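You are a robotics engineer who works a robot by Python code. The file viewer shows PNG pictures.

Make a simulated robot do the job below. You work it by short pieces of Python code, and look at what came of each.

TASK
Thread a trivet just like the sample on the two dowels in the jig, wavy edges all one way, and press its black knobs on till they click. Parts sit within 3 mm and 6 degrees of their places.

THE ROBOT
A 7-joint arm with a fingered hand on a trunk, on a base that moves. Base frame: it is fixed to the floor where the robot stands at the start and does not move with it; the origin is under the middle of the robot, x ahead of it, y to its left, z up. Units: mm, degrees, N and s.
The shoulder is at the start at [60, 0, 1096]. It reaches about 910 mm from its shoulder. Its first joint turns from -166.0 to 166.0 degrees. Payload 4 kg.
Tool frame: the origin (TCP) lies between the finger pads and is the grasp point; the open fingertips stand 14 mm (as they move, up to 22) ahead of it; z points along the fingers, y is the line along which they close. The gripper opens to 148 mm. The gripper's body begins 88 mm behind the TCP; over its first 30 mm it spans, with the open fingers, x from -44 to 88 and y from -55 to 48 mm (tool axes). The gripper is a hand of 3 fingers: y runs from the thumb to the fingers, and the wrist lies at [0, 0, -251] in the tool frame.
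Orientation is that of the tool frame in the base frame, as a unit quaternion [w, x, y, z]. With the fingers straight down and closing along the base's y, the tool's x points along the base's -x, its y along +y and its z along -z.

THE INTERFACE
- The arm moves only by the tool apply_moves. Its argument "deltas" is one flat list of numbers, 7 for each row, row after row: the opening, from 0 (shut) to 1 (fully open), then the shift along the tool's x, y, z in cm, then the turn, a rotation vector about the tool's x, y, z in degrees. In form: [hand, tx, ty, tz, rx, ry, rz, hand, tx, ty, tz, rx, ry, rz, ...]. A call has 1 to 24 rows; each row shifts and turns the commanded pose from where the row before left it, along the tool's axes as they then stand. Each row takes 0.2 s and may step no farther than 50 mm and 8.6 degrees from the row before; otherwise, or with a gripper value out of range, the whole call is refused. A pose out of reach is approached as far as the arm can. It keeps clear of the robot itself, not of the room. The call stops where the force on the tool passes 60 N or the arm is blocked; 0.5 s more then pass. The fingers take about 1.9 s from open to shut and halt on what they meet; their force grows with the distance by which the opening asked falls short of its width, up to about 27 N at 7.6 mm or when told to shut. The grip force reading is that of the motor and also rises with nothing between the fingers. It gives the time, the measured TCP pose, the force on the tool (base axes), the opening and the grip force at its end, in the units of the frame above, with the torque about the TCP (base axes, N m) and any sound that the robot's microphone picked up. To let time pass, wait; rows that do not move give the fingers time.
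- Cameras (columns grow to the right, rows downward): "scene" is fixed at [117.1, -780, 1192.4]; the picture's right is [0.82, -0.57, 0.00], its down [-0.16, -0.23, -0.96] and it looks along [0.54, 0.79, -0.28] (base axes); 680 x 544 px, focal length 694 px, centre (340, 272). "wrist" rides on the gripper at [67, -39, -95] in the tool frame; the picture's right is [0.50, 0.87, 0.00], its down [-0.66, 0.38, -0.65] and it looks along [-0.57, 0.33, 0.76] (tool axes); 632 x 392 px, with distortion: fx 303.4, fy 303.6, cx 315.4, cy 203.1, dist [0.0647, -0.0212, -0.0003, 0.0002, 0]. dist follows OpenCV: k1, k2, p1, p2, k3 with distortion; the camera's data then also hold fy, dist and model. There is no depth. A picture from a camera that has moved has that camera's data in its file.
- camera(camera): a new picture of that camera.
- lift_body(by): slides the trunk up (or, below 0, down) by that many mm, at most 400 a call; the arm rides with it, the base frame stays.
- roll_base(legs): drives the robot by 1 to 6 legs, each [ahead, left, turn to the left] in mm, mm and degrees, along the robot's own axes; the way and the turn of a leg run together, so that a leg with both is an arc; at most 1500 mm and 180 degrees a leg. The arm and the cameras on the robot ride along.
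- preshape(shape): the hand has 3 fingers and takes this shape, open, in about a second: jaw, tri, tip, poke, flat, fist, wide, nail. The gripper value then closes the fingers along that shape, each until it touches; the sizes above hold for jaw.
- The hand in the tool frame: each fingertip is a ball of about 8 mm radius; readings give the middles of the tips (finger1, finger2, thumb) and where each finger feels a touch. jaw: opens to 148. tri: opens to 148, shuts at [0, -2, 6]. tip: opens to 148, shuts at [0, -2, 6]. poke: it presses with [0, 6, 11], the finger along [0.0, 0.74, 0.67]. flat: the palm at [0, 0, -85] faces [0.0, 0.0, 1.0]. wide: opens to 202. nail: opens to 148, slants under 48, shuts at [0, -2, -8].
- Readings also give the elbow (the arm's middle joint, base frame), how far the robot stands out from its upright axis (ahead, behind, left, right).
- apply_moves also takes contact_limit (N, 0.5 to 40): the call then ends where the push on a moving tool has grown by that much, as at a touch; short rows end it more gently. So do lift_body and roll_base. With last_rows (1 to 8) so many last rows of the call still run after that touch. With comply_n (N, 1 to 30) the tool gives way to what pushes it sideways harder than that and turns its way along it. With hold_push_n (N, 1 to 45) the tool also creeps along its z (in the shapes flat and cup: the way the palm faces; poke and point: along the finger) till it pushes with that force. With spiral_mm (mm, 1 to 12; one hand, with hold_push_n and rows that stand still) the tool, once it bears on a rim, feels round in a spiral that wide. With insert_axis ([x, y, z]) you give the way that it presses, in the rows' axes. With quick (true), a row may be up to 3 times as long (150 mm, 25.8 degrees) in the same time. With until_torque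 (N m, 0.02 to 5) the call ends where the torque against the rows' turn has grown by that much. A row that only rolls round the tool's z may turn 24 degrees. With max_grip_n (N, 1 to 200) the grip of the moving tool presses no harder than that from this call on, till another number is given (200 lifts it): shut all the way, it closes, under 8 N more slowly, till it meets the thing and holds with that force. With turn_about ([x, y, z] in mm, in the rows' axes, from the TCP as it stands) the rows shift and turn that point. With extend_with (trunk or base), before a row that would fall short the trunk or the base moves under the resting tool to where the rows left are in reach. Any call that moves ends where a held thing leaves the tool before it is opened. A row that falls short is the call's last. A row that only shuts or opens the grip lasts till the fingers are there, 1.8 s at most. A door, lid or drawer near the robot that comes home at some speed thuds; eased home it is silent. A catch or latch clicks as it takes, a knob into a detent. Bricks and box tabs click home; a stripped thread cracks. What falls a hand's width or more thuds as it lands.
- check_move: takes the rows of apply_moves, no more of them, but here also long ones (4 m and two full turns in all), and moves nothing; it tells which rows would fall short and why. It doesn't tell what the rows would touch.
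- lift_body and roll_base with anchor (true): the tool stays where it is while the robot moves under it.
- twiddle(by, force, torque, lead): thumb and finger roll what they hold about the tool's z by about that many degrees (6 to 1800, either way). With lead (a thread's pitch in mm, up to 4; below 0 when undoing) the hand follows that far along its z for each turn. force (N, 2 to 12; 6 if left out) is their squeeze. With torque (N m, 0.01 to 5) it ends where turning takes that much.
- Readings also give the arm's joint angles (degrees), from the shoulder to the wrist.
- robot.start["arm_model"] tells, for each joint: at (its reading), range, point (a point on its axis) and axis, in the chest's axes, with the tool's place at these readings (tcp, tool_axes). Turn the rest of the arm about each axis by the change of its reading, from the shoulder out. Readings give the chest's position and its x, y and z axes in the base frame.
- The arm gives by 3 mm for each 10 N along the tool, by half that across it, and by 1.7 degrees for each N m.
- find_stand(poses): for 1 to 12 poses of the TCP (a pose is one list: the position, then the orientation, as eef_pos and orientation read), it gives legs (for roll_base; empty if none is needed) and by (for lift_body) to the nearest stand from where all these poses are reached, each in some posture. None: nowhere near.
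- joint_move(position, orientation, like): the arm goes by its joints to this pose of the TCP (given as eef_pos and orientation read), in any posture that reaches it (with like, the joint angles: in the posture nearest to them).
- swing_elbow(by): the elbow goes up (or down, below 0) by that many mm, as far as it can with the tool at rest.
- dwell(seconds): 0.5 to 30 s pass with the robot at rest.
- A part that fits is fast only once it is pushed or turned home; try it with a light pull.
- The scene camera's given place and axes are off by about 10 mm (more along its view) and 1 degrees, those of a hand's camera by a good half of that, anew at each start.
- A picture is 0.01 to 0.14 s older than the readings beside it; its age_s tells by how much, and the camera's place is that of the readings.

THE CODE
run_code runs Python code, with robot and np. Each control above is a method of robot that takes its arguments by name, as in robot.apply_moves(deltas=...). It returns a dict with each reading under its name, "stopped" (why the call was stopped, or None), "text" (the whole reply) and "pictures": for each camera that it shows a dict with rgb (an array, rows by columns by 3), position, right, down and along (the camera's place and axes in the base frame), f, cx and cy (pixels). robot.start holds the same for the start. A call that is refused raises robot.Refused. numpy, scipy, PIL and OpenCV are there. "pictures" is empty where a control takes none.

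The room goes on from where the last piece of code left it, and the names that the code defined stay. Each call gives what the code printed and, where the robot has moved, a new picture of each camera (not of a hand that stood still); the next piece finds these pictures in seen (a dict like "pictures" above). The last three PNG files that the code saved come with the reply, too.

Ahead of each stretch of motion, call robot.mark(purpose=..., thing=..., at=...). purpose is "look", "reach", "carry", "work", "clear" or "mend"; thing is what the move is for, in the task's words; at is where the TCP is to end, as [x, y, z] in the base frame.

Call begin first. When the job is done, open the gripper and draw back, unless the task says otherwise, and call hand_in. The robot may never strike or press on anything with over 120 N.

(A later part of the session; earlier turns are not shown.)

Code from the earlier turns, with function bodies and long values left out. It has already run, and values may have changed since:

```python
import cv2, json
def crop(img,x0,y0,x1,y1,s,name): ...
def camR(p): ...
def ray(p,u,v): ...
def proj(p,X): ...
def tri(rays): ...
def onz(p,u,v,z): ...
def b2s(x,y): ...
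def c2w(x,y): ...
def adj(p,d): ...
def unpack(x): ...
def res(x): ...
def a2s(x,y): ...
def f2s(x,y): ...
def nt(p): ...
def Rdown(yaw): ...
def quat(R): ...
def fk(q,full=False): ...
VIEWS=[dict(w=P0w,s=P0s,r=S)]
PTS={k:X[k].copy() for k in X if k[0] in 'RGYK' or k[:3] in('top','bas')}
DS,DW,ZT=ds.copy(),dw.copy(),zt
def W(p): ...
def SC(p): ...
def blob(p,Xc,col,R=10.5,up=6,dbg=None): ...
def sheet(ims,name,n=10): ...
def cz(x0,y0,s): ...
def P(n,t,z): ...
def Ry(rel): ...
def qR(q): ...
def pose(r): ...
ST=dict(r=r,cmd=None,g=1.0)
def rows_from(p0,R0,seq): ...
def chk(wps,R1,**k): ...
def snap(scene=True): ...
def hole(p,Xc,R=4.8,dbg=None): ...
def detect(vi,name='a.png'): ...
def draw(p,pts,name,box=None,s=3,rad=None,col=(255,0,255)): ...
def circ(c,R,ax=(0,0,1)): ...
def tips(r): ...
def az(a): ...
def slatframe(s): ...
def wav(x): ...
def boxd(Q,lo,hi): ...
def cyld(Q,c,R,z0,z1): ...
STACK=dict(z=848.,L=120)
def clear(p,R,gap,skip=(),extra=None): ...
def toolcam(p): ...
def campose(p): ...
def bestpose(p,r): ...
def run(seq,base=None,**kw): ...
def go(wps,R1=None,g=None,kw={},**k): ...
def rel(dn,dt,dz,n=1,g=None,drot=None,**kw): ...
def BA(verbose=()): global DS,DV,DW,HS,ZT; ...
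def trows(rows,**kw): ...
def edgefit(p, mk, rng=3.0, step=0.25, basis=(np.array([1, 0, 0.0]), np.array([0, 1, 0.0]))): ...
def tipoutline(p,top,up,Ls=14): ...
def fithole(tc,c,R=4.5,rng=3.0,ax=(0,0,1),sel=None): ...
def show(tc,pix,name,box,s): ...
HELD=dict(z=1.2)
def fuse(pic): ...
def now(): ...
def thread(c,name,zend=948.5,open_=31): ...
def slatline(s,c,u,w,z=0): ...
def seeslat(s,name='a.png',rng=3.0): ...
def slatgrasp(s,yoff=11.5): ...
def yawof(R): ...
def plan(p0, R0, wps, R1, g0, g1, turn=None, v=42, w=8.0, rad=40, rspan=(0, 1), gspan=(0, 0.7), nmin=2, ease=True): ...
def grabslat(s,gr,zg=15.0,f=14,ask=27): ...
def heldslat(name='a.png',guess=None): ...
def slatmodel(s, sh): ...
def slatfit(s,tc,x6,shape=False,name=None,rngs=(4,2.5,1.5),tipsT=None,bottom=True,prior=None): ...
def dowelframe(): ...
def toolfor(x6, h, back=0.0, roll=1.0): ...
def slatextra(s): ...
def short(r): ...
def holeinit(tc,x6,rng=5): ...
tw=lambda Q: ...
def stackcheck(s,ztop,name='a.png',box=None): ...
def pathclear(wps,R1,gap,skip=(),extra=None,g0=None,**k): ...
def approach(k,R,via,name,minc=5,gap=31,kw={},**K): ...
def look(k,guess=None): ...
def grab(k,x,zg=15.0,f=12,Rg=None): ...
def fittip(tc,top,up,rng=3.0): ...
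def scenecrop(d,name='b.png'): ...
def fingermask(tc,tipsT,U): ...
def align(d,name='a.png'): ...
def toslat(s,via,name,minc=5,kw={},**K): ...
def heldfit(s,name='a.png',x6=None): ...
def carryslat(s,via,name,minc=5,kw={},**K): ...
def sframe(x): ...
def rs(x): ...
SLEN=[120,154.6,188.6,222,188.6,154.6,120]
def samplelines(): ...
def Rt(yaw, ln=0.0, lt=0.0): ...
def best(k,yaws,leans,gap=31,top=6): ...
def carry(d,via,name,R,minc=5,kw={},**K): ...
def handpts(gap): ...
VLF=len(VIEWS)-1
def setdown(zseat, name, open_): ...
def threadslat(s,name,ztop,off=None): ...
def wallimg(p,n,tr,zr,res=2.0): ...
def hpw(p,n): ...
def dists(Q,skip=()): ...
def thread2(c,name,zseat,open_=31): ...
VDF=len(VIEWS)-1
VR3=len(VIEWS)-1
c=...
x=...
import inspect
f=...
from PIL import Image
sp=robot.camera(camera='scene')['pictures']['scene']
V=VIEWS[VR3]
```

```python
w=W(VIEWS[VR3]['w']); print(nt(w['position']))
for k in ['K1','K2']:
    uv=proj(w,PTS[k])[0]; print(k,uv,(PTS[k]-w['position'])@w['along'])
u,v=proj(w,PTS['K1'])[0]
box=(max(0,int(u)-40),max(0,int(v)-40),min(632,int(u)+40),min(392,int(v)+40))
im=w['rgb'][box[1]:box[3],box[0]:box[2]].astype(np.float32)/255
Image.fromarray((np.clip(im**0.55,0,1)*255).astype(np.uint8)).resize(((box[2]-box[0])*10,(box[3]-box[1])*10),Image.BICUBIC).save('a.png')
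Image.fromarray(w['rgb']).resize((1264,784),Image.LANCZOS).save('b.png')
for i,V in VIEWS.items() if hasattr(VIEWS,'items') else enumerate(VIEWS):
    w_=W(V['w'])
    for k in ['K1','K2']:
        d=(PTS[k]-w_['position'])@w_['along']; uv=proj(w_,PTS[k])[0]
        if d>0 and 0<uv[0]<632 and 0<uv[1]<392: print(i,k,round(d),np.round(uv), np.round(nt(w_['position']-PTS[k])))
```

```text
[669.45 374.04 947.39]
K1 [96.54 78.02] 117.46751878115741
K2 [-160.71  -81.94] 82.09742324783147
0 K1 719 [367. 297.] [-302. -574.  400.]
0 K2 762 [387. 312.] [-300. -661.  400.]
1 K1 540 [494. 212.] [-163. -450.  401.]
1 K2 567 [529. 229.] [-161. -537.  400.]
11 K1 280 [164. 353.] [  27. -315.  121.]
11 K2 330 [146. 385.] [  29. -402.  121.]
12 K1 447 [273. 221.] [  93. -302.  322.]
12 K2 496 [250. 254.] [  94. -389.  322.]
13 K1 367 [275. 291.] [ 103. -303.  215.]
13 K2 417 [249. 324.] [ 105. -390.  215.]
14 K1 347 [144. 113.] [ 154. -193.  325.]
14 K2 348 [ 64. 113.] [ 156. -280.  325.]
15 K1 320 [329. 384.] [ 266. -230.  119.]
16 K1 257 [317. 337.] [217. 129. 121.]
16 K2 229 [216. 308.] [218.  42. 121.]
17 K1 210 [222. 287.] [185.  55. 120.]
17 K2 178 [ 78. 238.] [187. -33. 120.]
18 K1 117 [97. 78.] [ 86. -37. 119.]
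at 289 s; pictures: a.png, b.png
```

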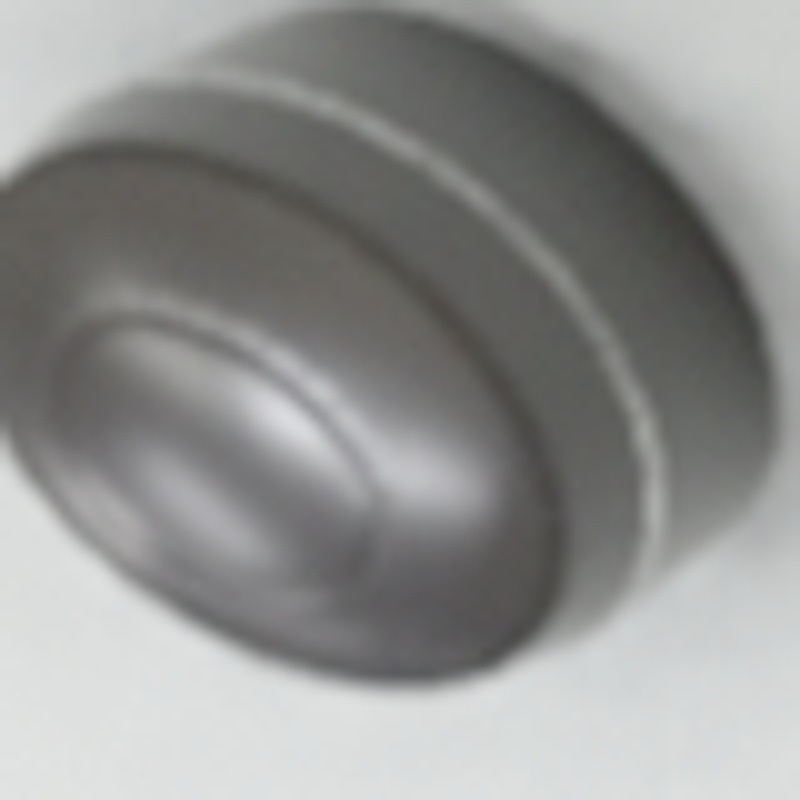

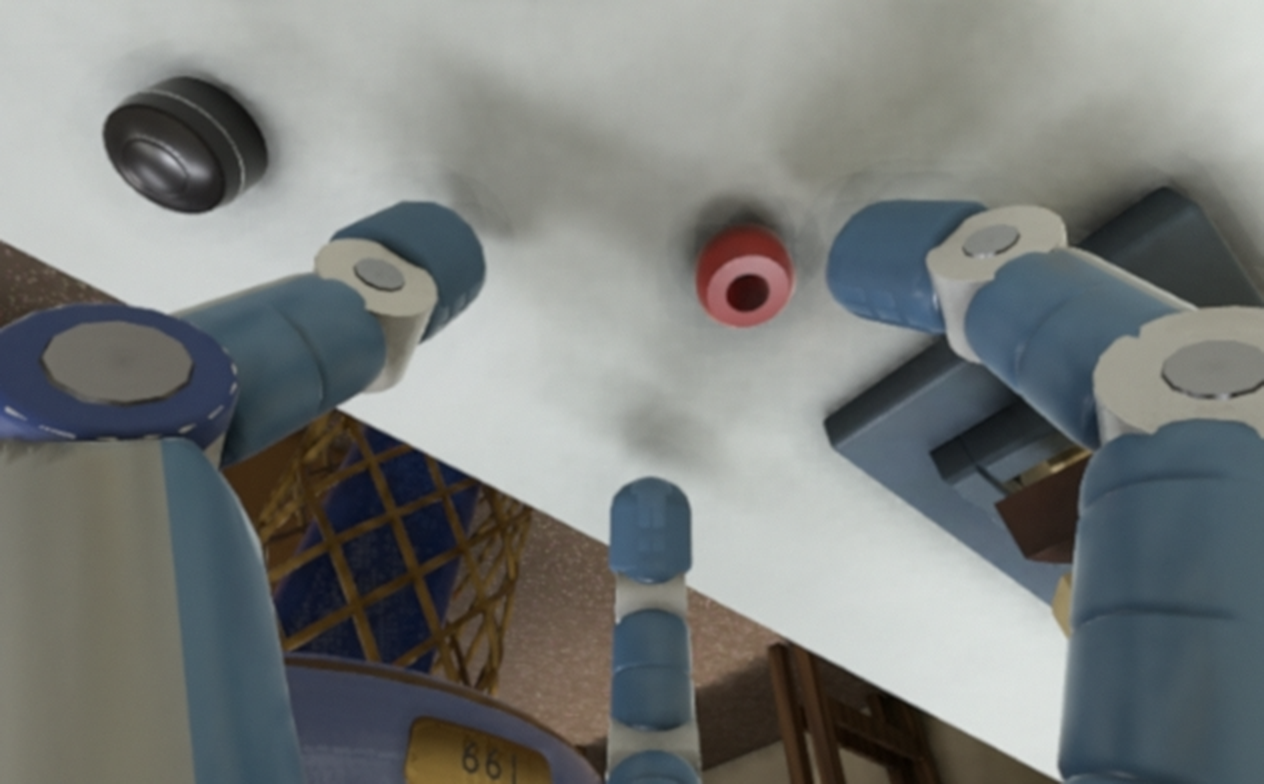

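```python
from scipy.optimize import least_squares, minimize
from scipy.ndimage import gaussian_filter, map_coordinates
def knobpts(c,up,Rk,h1,h2,r2):
    # c: middle of the underside
    prof=[(0,Rk),(h1,Rk)]+[(h1+h2*np.sin(a),r2+(Rk-r2)*np.cos(a)) for a in np.linspace(0.3,np.pi/2,6)]
    return np.vstack([circ(c+np.array(up)*z,max(r,0.1),up) for z,r in prof])
def edgepts(p,c,rp,nang=72):
    g=gaussian_filter(p['rgb'].astype(np.float32).mean(-1),0.4); u,v=proj(p,c)[0]; out=[]
    for a in np.linspace(0,2*np.pi,nang,endpoint=False):
        s=np.arange(rp*0.6,rp*1.7+3,0.1); x=u+s*np.cos(a); y=v+s*np.sin(a)
        if x.min()<1 or y.min()<1 or x.max()>g.shape[1]-2 or y.max()>g.shape[0]-2: continue
        I=map_coordinates(g,[y,x],order=1); d=np.gradient(gaussian_filter(I,3)); i=np.argmax(d)
        if I[min(i+25,len(I)-1)]-I[max(i-25,0)]>50: out.append((x[i],y[i]))
    return np.array(out)
def hulld(p,X,E):
    h=cv2.convexHull(proj(p,X).astype(np.float32)*1.0)
    H=h[:,0,:].astype(float); e=np.roll(H,-1,0)-H; ln=np.linalg.norm(e,axis=1); k=ln>1e-4; H=H[k]; e=e[k]/ln[k,None]; nr=np.c_[e[:,1],-e[:,0]]
    if np.mean(((H-H.mean(0))*nr).sum(1))<0: nr=-nr
    return ((E[:,None,:]-H[None])*nr[None]).sum(-1).max(1)
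obs=[]
for i,k in [(18,'K1'),(17,'K1'),(17,'K2'),(16,'K2')]:
    w=W(VIEWS[i]['w']); d=(PTS[k]-w['position'])@w['along']; E=edgepts(w,PTS[k],11*w['f']/d*(1.15 if i==18 else 1)); obs.append((w,k,E,d)); print(i,k,len(E))
s_=SC(sp); d=(PTS['K1']-s_['position'])@s_['along']; obs.append((s_,'K1',edgepts(s_,PTS['K1'],10*s_['f']/d,36),d))
def res(x):
    out=[]
    for j,(w,k,E,d) in enumerate(obs):
        c=np.r_[PTS[k][:2]+x[4+2*j:6+2*j],ZT]; out.append(hulld(w,knobpts(c,(0,0,1),*x[:4]),E))
    return np.concatenate(out+[x[4:]*0.05])
f=least_squares(res,np.r_[10,12,5,3,np.zeros(10)],loss='soft_l1',f_scale=0.3,diff_step=None,x_scale=1,jac='3-point') 
x=f.x
f=minimize(lambda x:np.sum(np.sqrt(1+(res(x)/0.3)**2)),x,method='Powell',options=dict(maxiter=6)); x=f.x
print(np.round(x,2), np.median(np.abs(res(x))))
for j,(w,k,E,d) in enumerate(obs): print(k,nt(np.r_[PTS[k][:2]+x[4+2*j:6+2*j],ZT]))
w,k,E,d=obs[0]; c=np.r_[PTS[k][:2]+x[4:6],ZT]
draw(w,[circ(c,x[0]),circ(c+[0,0,x[1]],x[0]),circ(c+[0,0,x[1]+x[2]],max(x[3],.1))],'a.png',(40,25,150,120),8)
```

```text
18 K1 65
17 K1 72
17 K2 0
16 K2 72
Traceback (most recent call last):
  File "code101", line 29, in <module>
    f=least_squares(res,np.r_[10,12,5,3,np.zeros(10)],loss='soft_l1',f_scale=0.3,diff_step=None,x_scale=1,jac='3-point')
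  File "code101", line 27, in res
    c=np.r_[PTS[k][:2]+x[4+2*j:6+2*j],ZT]; out.append(hulld(w,knobpts(c,(0,0,1),*x[:4]),E))
                                                      ~~~~~^^^^^^^^^^^^^^^^^^^^^^^^^^^^^^^
  File "code101", line 19, in hulld
    return ((E[:,None,:]-H[None])*nr[None]).sum(-1).max(1)
             ~^^^^^^^^^^
IndexError: too many indices for array: array is 1-dimensional, but 2 were indexed
at 289 s; pictures: none, as the robot has not moved
```

```python
obs=[o for o in obs if len(o[2])>10]
def res(x):
    out=[]
    for j,(w,k,E,d) in enumerate(obs):
        c=np.r_[PTS[k][:2]+x[4+2*j:6+2*j],ZT]; out.append(hulld(w,knobpts(c,(0,0,1),*x[:4]),E))
    return np.concatenate(out+[x[4:]*0.05])
def numjac(fn,x,h=0.05):
    return np.array([(fn(x+h*e)-fn(x-h*e))/(2*h) for e in np.eye(len(x))]).T
f=least_squares(res,np.r_[10,12,5,3,np.zeros(2*len(obs))],jac=lambda x:numjac(res,x),loss='soft_l1',f_scale=0.3); x=f.x
print(np.round(x,2), np.median(np.abs(res(x))))
for j,(w,k,E,d) in enumerate(obs): print(k,nt(np.r_[PTS[k][:2]+x[4+2*j:6+2*j],ZT]))
w,k,E,d=obs[0]; c=np.r_[PTS[k][:2]+x[4:6],ZT]
draw(w,[circ(c,x[0]),circ(c+[0,0,x[1]],x[0]),circ(c+[0,0,x[1]+x[2]],max(x[3],.1))],'a.png',(40,25,150,120),8)
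```

```text
[10.03 12.72  4.51  4.3   1.23  0.88  1.1  -0.49 -0.22  0.13  0.59  1.16] 0.2113653712532127
K1 [584.66 412.13 821.  ]
K1 [585.04 410.82 821.  ]
K2 [581.83 497.91 821.  ]
K1 [583.96 412.15 821.  ]
at 289 s; pictures: a.png
```

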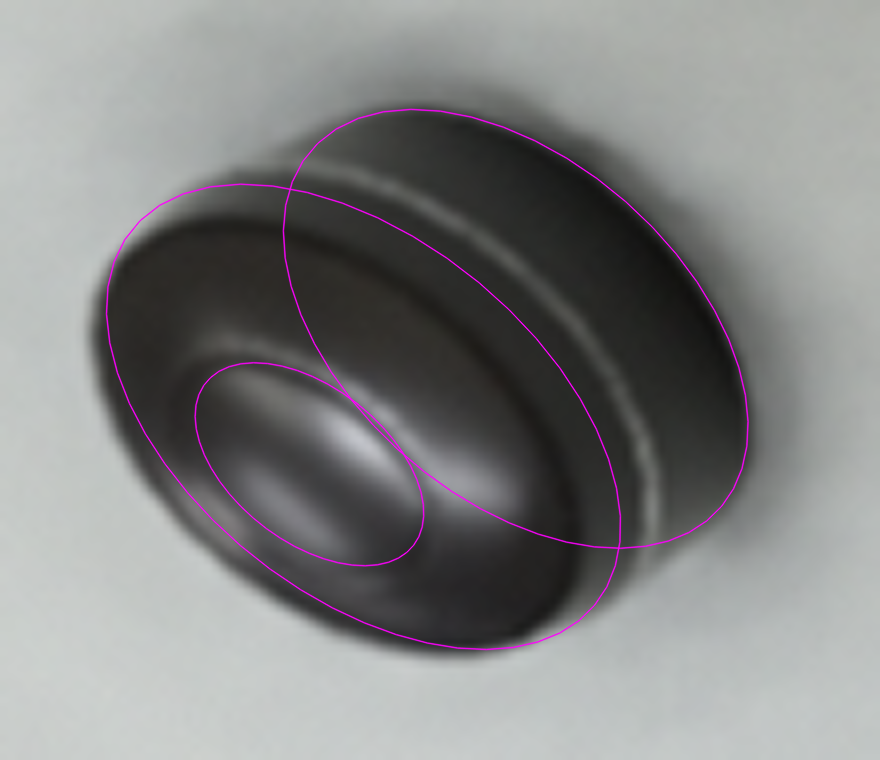

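```python
KN=(10.0,13.0,4.5,4.3)
PTS['K1']=P(584.6,411.6,ZT+8.5); PTS['K2']=P(582.0,498.0,ZT+8.5); STACK['n']=7
print(SLEN)
p,R=now(); a=nt(p); Rk=Ry(-120)
b=nt(PTS['K1'])
wps=[P(a[0],a[1],1068),P(600,345,1062),P(b[0],b[1],ZT+110),P(b[0],b[1],ZT+36)]
KK=dict(rad=[22,80,50],rspan=(0.15,0.8),gspan=(0.2,0.7))
pathclear(wps,Rk,32,skip=('K1',),**KK)
seq=plan(p,R,wps,Rk,ST['g'],32/148,**KK)
for q,Rq,g in seq: print(nt(q),round((yawof(Rq)+270)%360-270,1),round(g*148),clear(q,Rq,g*148,('K1',)))
print(robot.check_move(deltas=rows_from(p,R,seq))['text'])
print(ST['r']['text'])
```

```text
[120, 154.6, 188.6, 206, 188.6, 154.6, 120]
  clearance [(-1.4, 'stack', [654.0, 174.0, 1025.0]), (18.6, 'dowelB', [654.0, 174.0, 1049.0]), (46.6, 'K2', [585.0, 412.0, 857.0])]
[ 654.48  173.95 1027.65] -180.8 50 (0.5, 'stack')
[ 654.01  175.43 1056.01] -180.8 50 (23.7, 'dowelB')
[ 644.63  204.89 1066.91] -177.8 50 (32.9, 'dowelB')
[ 633.81  238.86 1065.72] -170.1 48 (37.4, 'dowelB')
[ 623.    272.82 1064.37] -162.3 45 (47.3, 'stack')
[ 612.51  306.36 1058.75] -154.6 42 (62.2, 'stack')
[ 603.24  337.41 1044.16] -146.9 39 (78.6, 'stack')
[ 596.15  362.9  1020.47] -139.2 36 (88.5, 'stack')
[591.59 381.39 990.42] -131.4 33 (89.0, 'stack')
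[588.04 396.74 958.43] -123.7 32 (89.8, 'stack')
[585.64 407.11 924.44] -120.0 32 (90.5, 'stack')
[584.64 411.43 889.1 ] -120.0 32 (62.3, 'K2')
[584.6  411.6  865.91] -120.0 32 (50.3, 'K2')
[584.6 411.6 857. ] -120.0 32 (46.6, 'K2')
every row is in reach
fingertips at the last pose, as now bent (base frame): [[700.0, 134.0, 853.0], [665.0, 178.0, 853.0], [720.0, 187.0, 853.0]]
t: 289.2
eef_pos: [672.6, -80.3, 1014.2]
orientation: [0.014, -0.561, 0.827, -0.019]
force: [-0.6, 0.5, 0.1]
mean force: [-0.09, 0.05, 0.58]
moment: [-0.02, -0.02, 0.04]
finger_gap: 50.0
finger_force: 0.1
shape: jaw
fingertips: [[28.2, 17.0, 6.1], [-28.1, 16.2, 5.7], [0.1, -33.1, 6.1]]
joint angles: [-55.3, 69.8, -107.2, 117.8, 66.6, 93.9, 113.5]
elbow: [620.2, 244.0, 1221.0]
joints allow a turn about the tool's z of: [60.0, -330.0]
trunk travel left (down, up): [-531.0, 59.0]
robot x, y, heading: [286.9, 121.2, -21.7]
stands out: [505.0, 324.0, 312.0, 322.0]
chest position: [285.4, 121.8, 1096.1]
chest axes: [[0.9293, -0.3693, -0.0001], [0.3693, 0.9293, -0.0001], [0.0001, 0.0001, 1.0]]
at 289 s; pictures: scene, wrist
```

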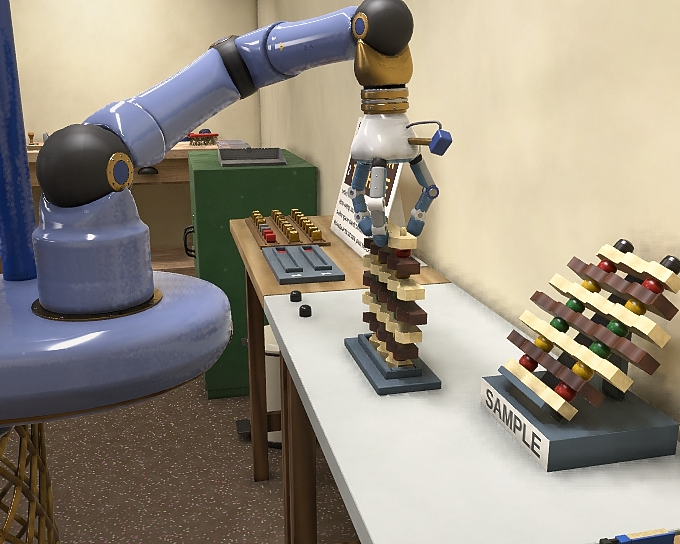

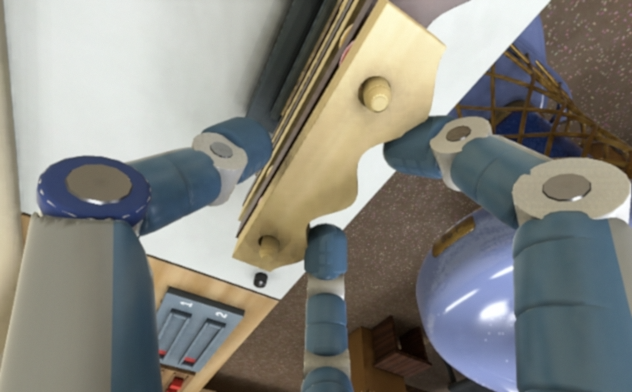

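```python
def knobedges(tc,c,tips,up):
    d=(c+up*9-tc['position'])@tc['along']; E=edgepts(tc,c+up*9,11*tc['f']/d,120)
    return E[fingermask(tc,tips,E)] if len(E) else E
def lookknob(k,name='a.png'):
    p,R=now(); tc=toolcam(ST['pic']); up=R.T@np.array([0,0,1.]); tips=np.array(ST['r']['fingertips'])
    c=np.r_[PTS[k][:2],ZT]
    X=look(k)
    if X is not None and np.linalg.norm(X-PTS[k])<8: c=np.r_[X[:2],ZT]
    for it in range(2):
        E=knobedges(tc,R.T@(c-p),tips,up)
        fn=lambda o:hulld(tc,knobpts(R.T@(c+np.r_[o,0]-p),up,*KN),E)
        f=least_squares(fn,np.zeros(2),jac=lambda x:numjac(fn,x),loss='cauchy',f_scale=0.5); rs=fn(f.x); c=c+np.r_[f.x,0]
    print('  knob fit',nt(c),'shift',nt(c-PTS[k])[:2],'pts',len(E),'median res',round(float(np.median(np.abs(rs))),2))
    cT=R.T@(c-p); u,v=proj(tc,cT+up*9)[0]
    draw(tc,[circ(cT,10,up),circ(cT+up*13,10,up),circ(cT+up*17.5,4.3,up)],name,(int(u)-80,int(v)-60,int(u)+80,int(v)+60),6)
    return c
robot.mark(purpose="reach",thing="first black knob",at=[float(a) for a in P(b[0],b[1],ZT+16.5)])
r=go(wps,Rk,g=32,**KK); print(nt(np.array(r['elbow'])))
cK=lookknob('K1')
```

```text
t=292.4 ntz=[583.78 411.62 858.8 ] yaw=-119.93 lean(n,t)=[-0.26 -0.44] F=[ 0.37  0.15 -0.2 ] M=[-0.01  0.01  0.03] gap=32.2 gf=0.1 stop=None
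    fingertips: [[21.0, 12.4, 5.2], [-21.0, 12.2, 5.7], [0.2, -24.2, 5.7]]
    joint angles: [-93.8, 79.0, -86.5, 126.6, 82.8, 80.6, 87.5]
    miss [-0.82  0.02  1.8 ] rows 14
[ 293.98  550.51 1159.1 ]
  seen K1 [589.17 411.12 829.5 ] shift [ 4.57 -0.48] size 12.9
  knob fit [585.29 412.05 821.  ] shift [0.69 0.45] pts 97 median res 0.35
at 292 s; pictures: scene, wrist, a.png
```

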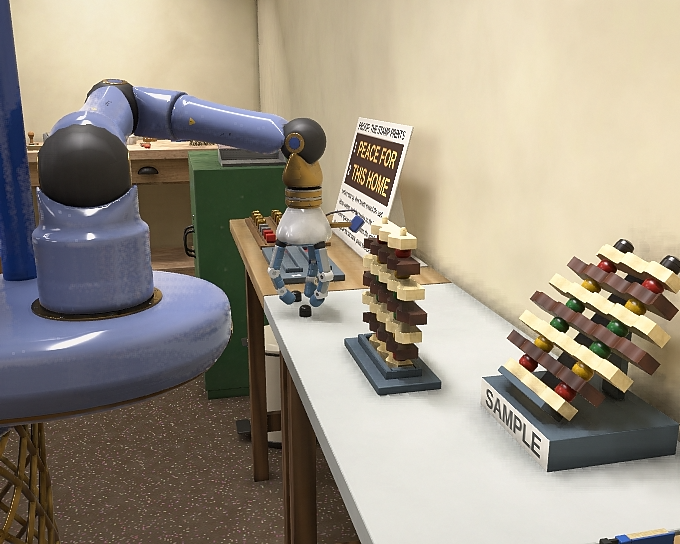

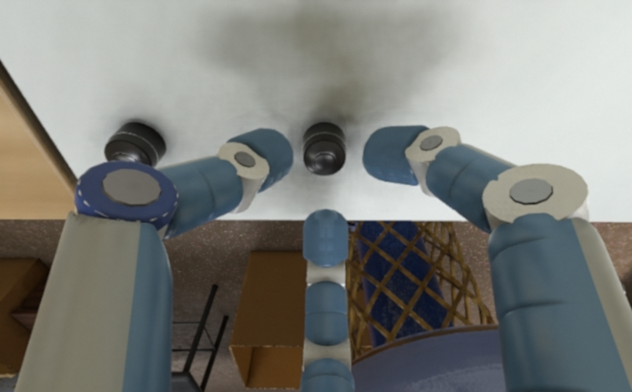

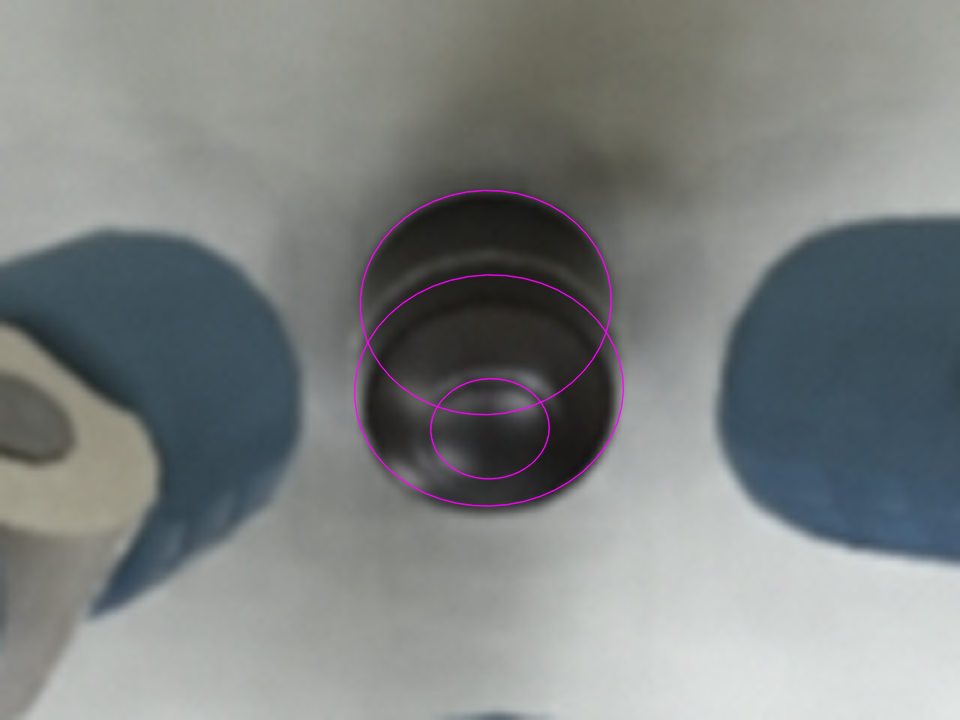

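```python
ok=grab('K1',cK,zg=16.0,f=20,Rg=Rk); print(ok)
p,R=now(); print(nt(p))
def heldknob(name='a.png',c0=None,free_z=False):
    p,R=now(); tc=toolcam(ST['pic']); up=R.T@np.array([0,0,1.]); tips=np.array(ST['r']['fingertips'])
    c=np.array([0,0,HELD['z']+14.]) if c0 is None else c0
    u,v=proj(tc,c+up*9)[0]
    draw(tc,[circ(c,10,up),circ(c+up*10,10,up),circ(c+up*17.5,4.3,up)],name,(int(u)-60,int(v)-50,int(u)+60,int(v)+50),8)
    return tc,up
tc,up=heldknob()
im=tc['rgb'][110:230,265:385].astype(np.float32)/255
Image.fromarray((np.clip(im**0.6,0,1)*255).astype(np.uint8)).resize((960,960),Image.BICUBIC).save('b.png')
```

```text
t=293.7 ntz=[584.78 412.88 839.7 ] yaw=-120.03 lean(n,t)=[-0.1   0.24] F=[ 0.33  0.24 -0.3 ] M=[-0.02  0.01  0.  ] gap=32.2 gf=0.0 stop=None
    fingertips: [[21.0, 12.4, 5.2], [-21.0, 12.2, 5.7], [0.2, -24.2, 5.7]]
    joint angles: [-93.1, 79.9, -83.3, 126.7, 85.9, 78.8, 86.7]
    miss [-0.51  0.83  2.7 ] rows 2
t=295.0 ntz=[585.19 412.94 839.7 ] yaw=-120.03 lean(n,t)=[-0.1   0.24] F=[-0.32 -0.02  0.7 ] M=[0.01 0.   0.  ] gap=17.4 gf=20.0 stop=None
    mean force: [-0.06, -0.15, 0.31]
    fingertips: [[12.9, 8.0, 4.8], [-12.0, 7.4, 4.6], [0.5, -14.7, 5.1]]
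    touch: [[9.2, 5.0, 5.9], [-8.8, 4.8, 6.2], [1.0, -9.8, 6.0]]
    joint angles: [-93.0, 79.9, -83.3, 126.7, 85.9, 78.8, 86.7]
  top of it at tool z 3.65
True
[585.36 412.22 838.65]
at 295 s; pictures: scene, wrist, a.png, b.png
```

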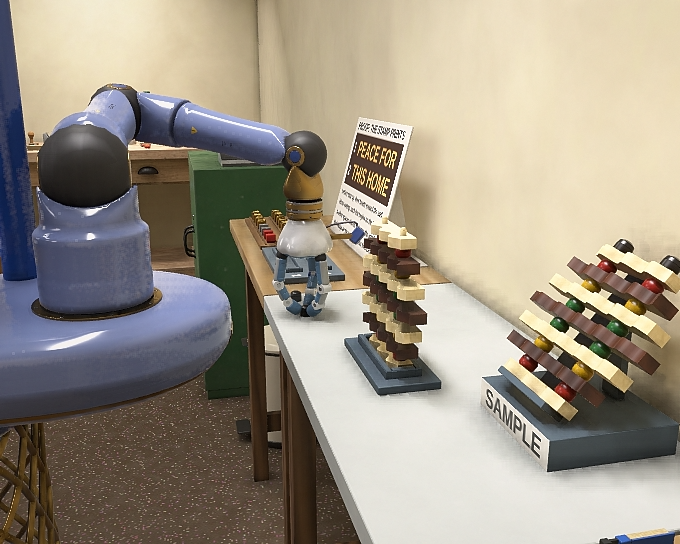

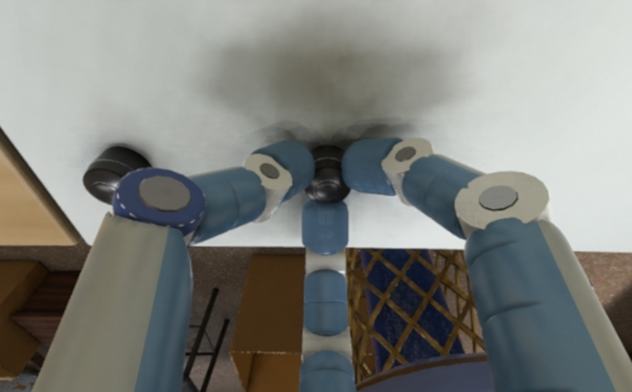

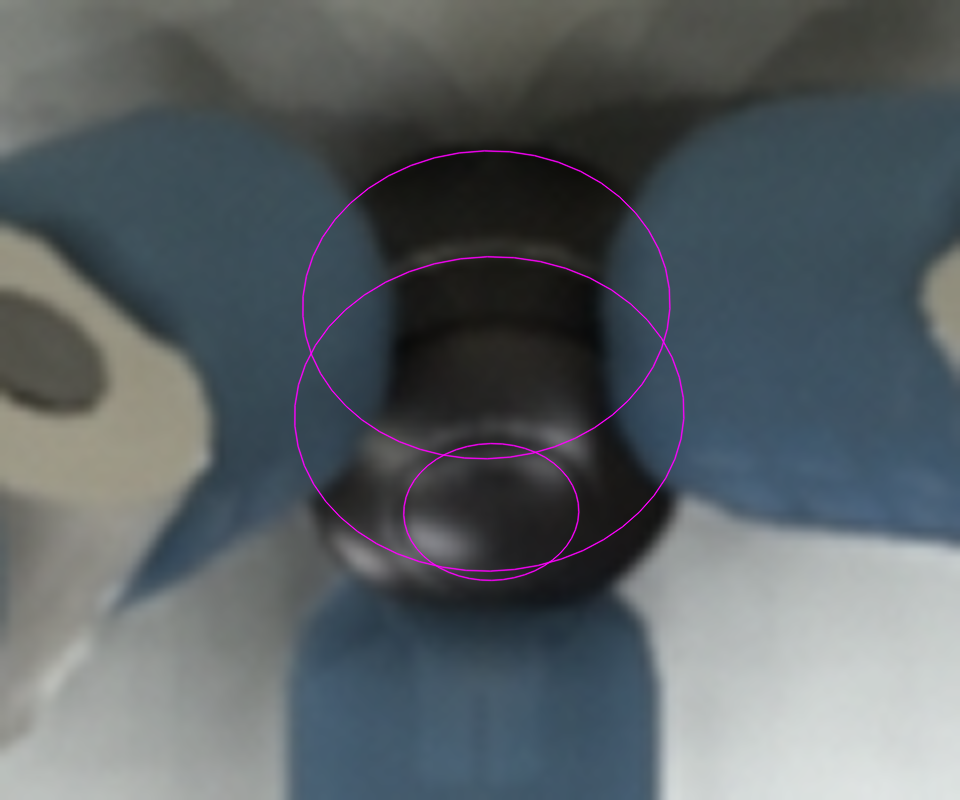

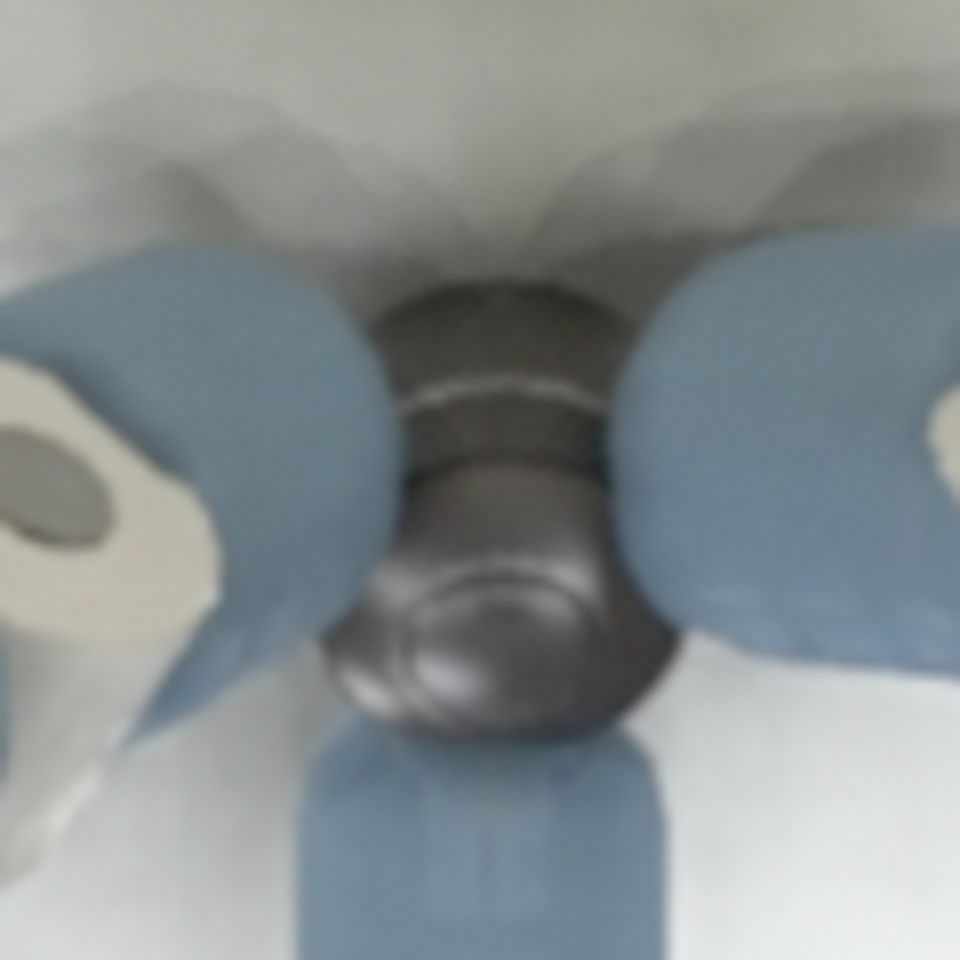

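```python
def circum(Q):
    Q=np.array(Q)[:,:2]; A=2*(Q[1:]-Q[0]); b_=(Q[1:]**2).sum(1)-(Q[0]**2).sum(); c=np.linalg.solve(A,b_); return c,np.linalg.norm(Q[0]-c)
print(circum(ST['r']['touch']),circum(ST['r']['fingertips']))
HELD['bot']=HELD['z']+14; TC0=tc
p,R=now(); a=nt(p); d=nt(PTS['topA'])
wps=[P(a[0],a[1],900),P(605,345,1075),P(d[0],d[1],1080),P(d[0],d[1],1059)]
KK=dict(rad=[40,80,18])
ex=(np.array([[0,0,8.]]),np.array([14.]))
if pathclear(wps,Rk,0,skip=('K1',),extra=ex,**KK)>8:
    robot.mark(purpose="carry",thing="first black knob",at=[float(v) for v in P(d[0],d[1],1023.1+HELD['bot'])])
    r=go(wps,Rk,**KK)
    p,R=now(); tc=toolcam(ST['pic']); up=R.T@np.array([0,0,1.])
    c=np.r_[circum(r['touch'])[0],HELD['bot']]; print('knob axis',c, 'pose',nt(p))
    q=[tipoutline(tc,R.T@(PTS['top'+k]-p),up,9)[0] for k in 'AB']
    show(tc,q+[proj(tc,circ(c,10,up))],'a.png',(140,85,440,235),4)
    crop(tc['rgb'],275,95,375,215,8,'c.png')
    scenecrop('A')
```

```text
(array([0.25, 0.29]), np.float64(10.114215216118662)) (array([ 0.64, -0.04]), np.float64(14.66288146467616))
  clearance [(13.9, 'dowelA', [662.0, 133.0, 1059.0]), (35.9, 'dowelB', [641.0, 211.0, 1078.0]), (44.1, 'stack', [650.0, 176.0, 1079.0]), (48.4, 'K2', [585.0, 412.0, 851.0])]
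t=298.1 ntz=[ 662.57  131.93 1059.8 ] yaw=-120.03 lean(n,t)=[-0.1   0.24] F=[-0.08 -0.89 -0.4 ] M=[ 0.02 -0.02  0.02] gap=17.3 gf=20.1 stop=None
    fingertips: [[12.9, 8.0, 4.8], [-12.0, 7.4, 4.6], [-0.4, -14.0, 4.7]]
    touch: [[8.5, 4.9, 5.5], [-8.0, 5.1, 5.7], [0.9, -10.1, 5.7]]
    joint angles: [-50.6, 50.7, -99.1, 108.0, 50.1, 85.7, 60.3]
    miss [ 1.06 -0.57  0.8 ] rows 13
knob axis [ 0.19 -0.31 17.65] pose [ 662.07  131.38 1059.28]
at 298 s; pictures: scene, wrist, a.png, c.png, b.png
```

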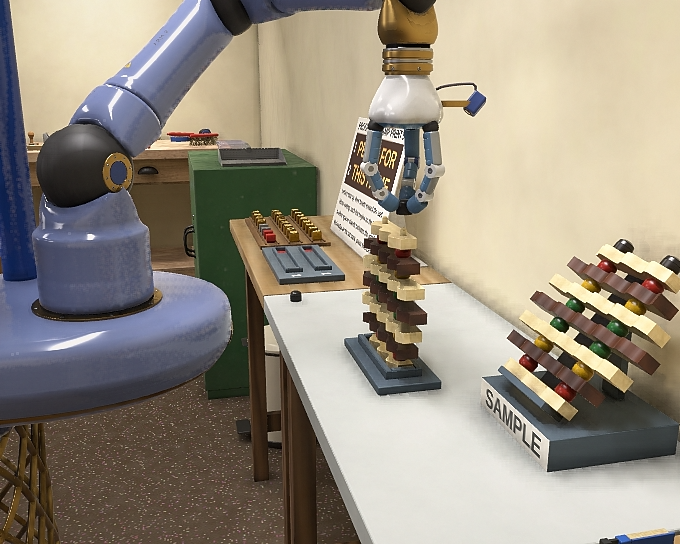

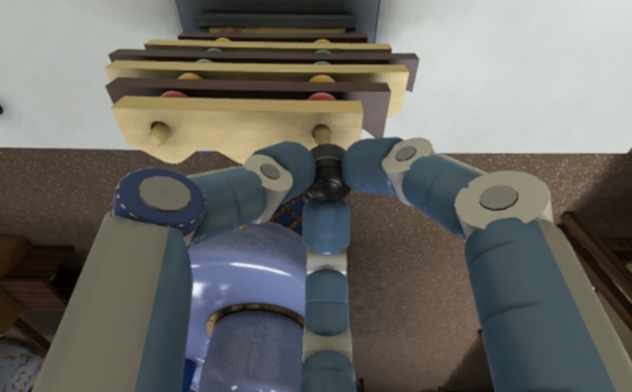

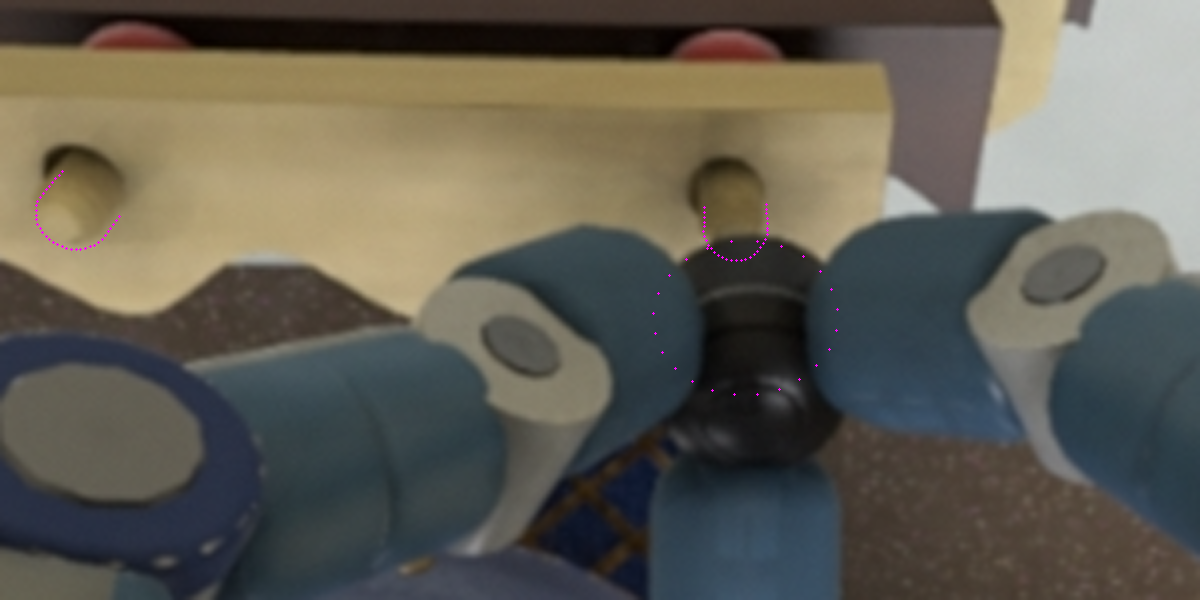

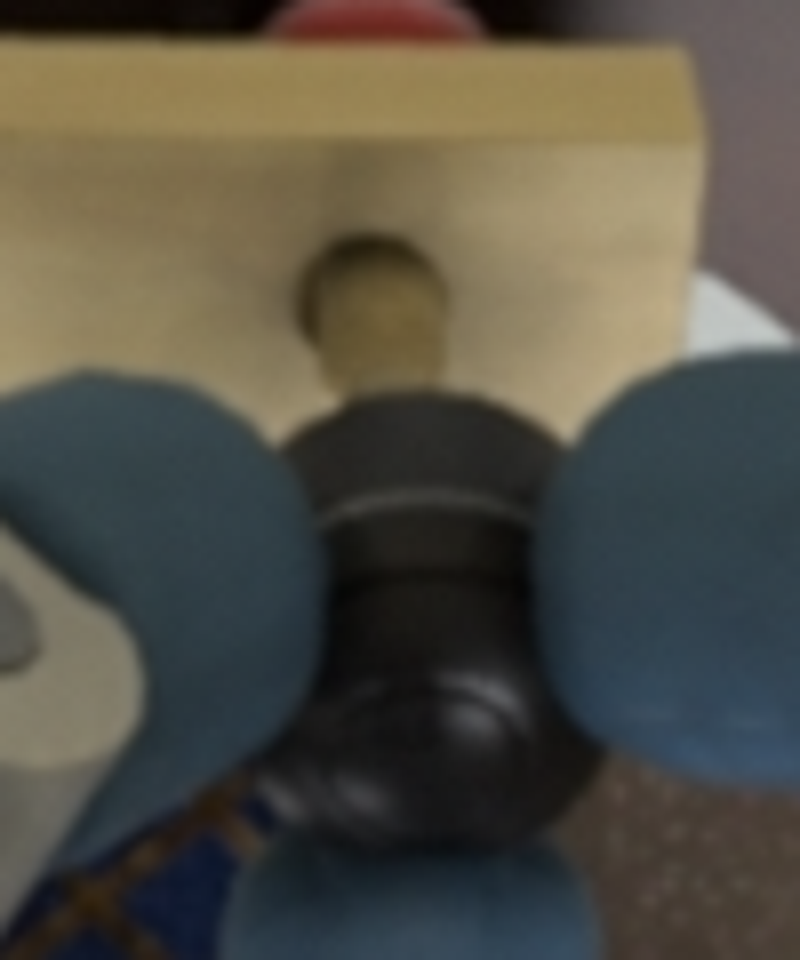

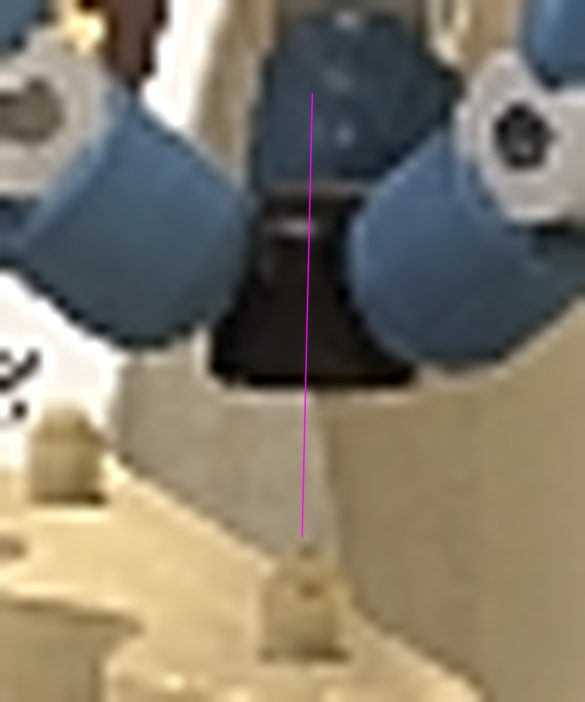

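```python
def arcfit(tc,c,up,verbose=True):
    # white ring and lower rim of the held knob, on the side that faces the camera
    g=gaussian_filter(tc['rgb'].astype(np.float32).mean(-1),0.4); cam=tc['position']-c; e1=cam-up*(cam@up); e1/=np.linalg.norm(e1); e2=np.cross(up,e1)
    arc=lambda c_,z,r_,a: c_+up*z+r_*(np.outer(np.cos(a),e1)+np.outer(np.sin(a),e2))
    a1=np.radians(np.linspace(-38,38,25)); a2=np.radians(np.linspace(-22,22,17)); S=lambda q:map_coordinates(g,[q[:,1],q[:,0]],order=1)
    def sc(o,zw):
        c_=c+e1*o[0]+e2*o[1]
        s1=(S(proj(tc,arc(c_,0,10.35,a1)))-S(proj(tc,arc(c_,0,9.65,a1)))).mean()
        s2=(S(proj(tc,arc(c_,zw,10,a2)))-0.5*S(proj(tc,arc(c_,zw+1.2,10,a2)))-0.5*S(proj(tc,arc(c_,zw-1.2,10,a2)))).mean()
        return s1+2*s2
    G=np.arange(-2,2.01,0.1); b=max((sc((x,y),zw),x,y,zw) for x in G[::2] for y in G[::2] for zw in (8.4,8.8,9.2,9.6,10.0))
    b=max((sc((b[1]+x,b[2]+y),b[3]+z),b[1]+x,b[2]+y,b[3]+z) for x in (-.1,0,.1) for y in (-.1,0,.1) for z in (-.2,0,.2))
    if verbose: print('  arc fit',np.round(b,2))
    return c+e1*b[1]+e2*b[2]
def dowelfit(tc,p,R,k):
    # dark ring of the slat's hole round the dowel, camera side
    up=R.T@np.array([0,0,1.]); c=R.T@(np.r_[PTS['top'+k][:2],1012.9]-p); g=gaussian_filter(tc['rgb'].astype(np.float32).mean(-1),0.4)
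    cam=tc['position']-c; e1=cam-up*(cam@up); e1/=np.linalg.norm(e1); e2=np.cross(up,e1); a=np.radians(np.linspace(-100,100,41)); S=lambda q:map_coordinates(g,[q[:,1],q[:,0]],order=1)
    ring=lambda c_,r_: c_+r_*(np.outer(np.cos(a),e1)+np.outer(np.sin(a),e2)); G=np.arange(-3,3.01,0.1)
    b=max(((S(proj(tc,ring(c+e1*x+e2*y,r_+.4)))-S(proj(tc,ring(c+e1*x+e2*y,r_-.4)))).mean(),x,y,r_) for x in G[::2] for y in G[::2] for r_ in (4.4,4.6,4.8,5.0))
    h=c+e1*b[1]+e2*b[2]; print('  hole',k,'off pose (n,t)',nt(R@(h-c))[:2],'r',b[3],'score',round(b[0],1)); return h,b[3]
p,R=now(); tc=toolcam(ST['pic']); up=R.T@np.array([0,0,1.])
ck=arcfit(tc,np.array([0,0,HELD['bot']]),up); print('knob in tool',ck,'world',nt(p+R@ck))
hs=[dowelfit(tc,p,R,k) for k in 'AB']
print('correction',nt(R@(hs[0][0]-ck)))
show(tc,[proj(tc,circ(h,r_,up)) for h,r_ in hs]+[proj(tc,circ(ck,10,up)),proj(tc,circ(ck+up*17.5,4.3,up))]+[tipoutline(tc,h+up*10.2,up,9)[0] for h,r_ in hs],'a.png',(140,105,380,215),5)
```

```text
arc fit [84.35  0.9  -0.4  10.  ]
knob in tool [ 0.97 -0.15 17.65] world [ 662.96  131.1  1041.63]
  hole A off pose (n,t) [0.75 1.23] r 5.0 score 30.9
  hole B off pose (n,t) [1.14 0.83] r 4.8 score 39.9
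correction [ -0.7    2.64 -28.73]
at 298 s; pictures: a.png
```

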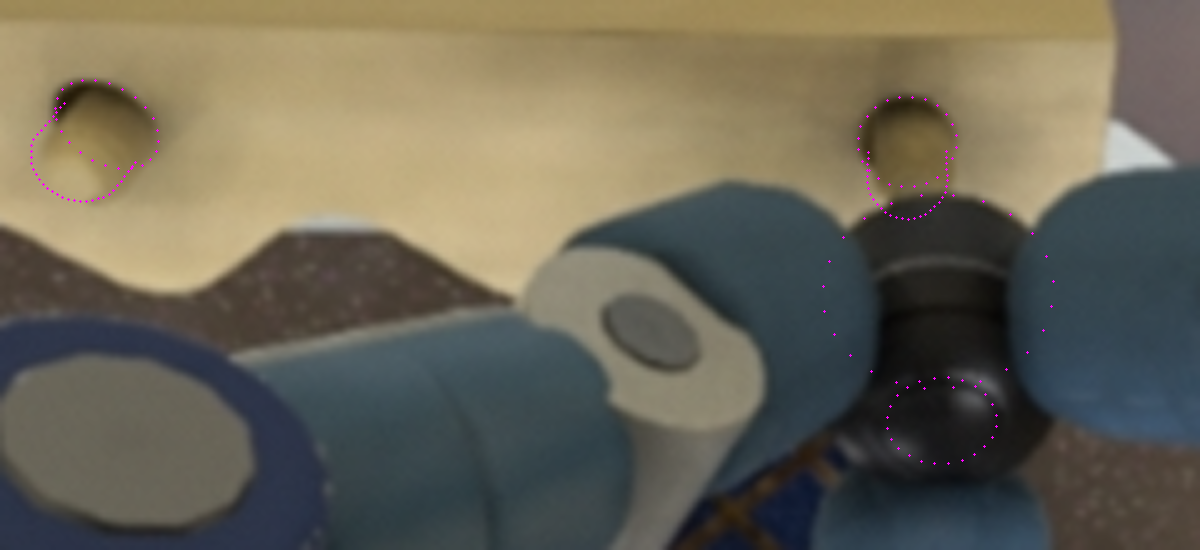

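```python
cor=(-0.5,2.1); p,R=now()
zs=[1052,1045,1041,1037,1033,1030]
r=run([(np.r_[(p+P(cor[0]*min(1,(i+1)/2),cor[1]*min(1,(i+1)/2),0))[:2],z],R,0) for i,z in enumerate(zs)],(p,R),contact_limit=5)
p,R=now(); print(nt(p),'knob bottom',round(p[2]-HELD['bot'],1))
tc=toolcam(ST['pic']); crop(tc['rgb'],255,95,395,215,6,'a.png'); scenecrop('A')
```

```text
t=299.9 ntz=[ 660.39  134.18 1041.5 ] yaw=-120.08 lean(n,t)=[0.47 0.2 ] F=[-0.58  0.09  7.4 ] M=[ 0.   -0.01  0.02] gap=14.0 gf=5.4 stop=stopped in row 6: the force on the tool changed by as much as was asked; the commanded pose now lies on the row's line, as far along as the tool got
    fingertips: [[5.4, 1.7, 1.5], [-6.8, 3.3, 1.8], [0.7, -9.0, 2.9]]
    joint angles: [-51.2, 51.4, -97.6, 110.7, 51.7, 82.8, 59.6]
    heard: snap
    stopped in row 6: the force on the tool changed by as much as was asked; the commanded pose now lies on the row's line, as far along as the tool got
    miss [-1.19  0.71 11.5 ] rows 6
[ 660.59  133.99 1040.61] knob bottom 1023.0
at 300 s; pictures: scene, wrist, a.png, b.png
```

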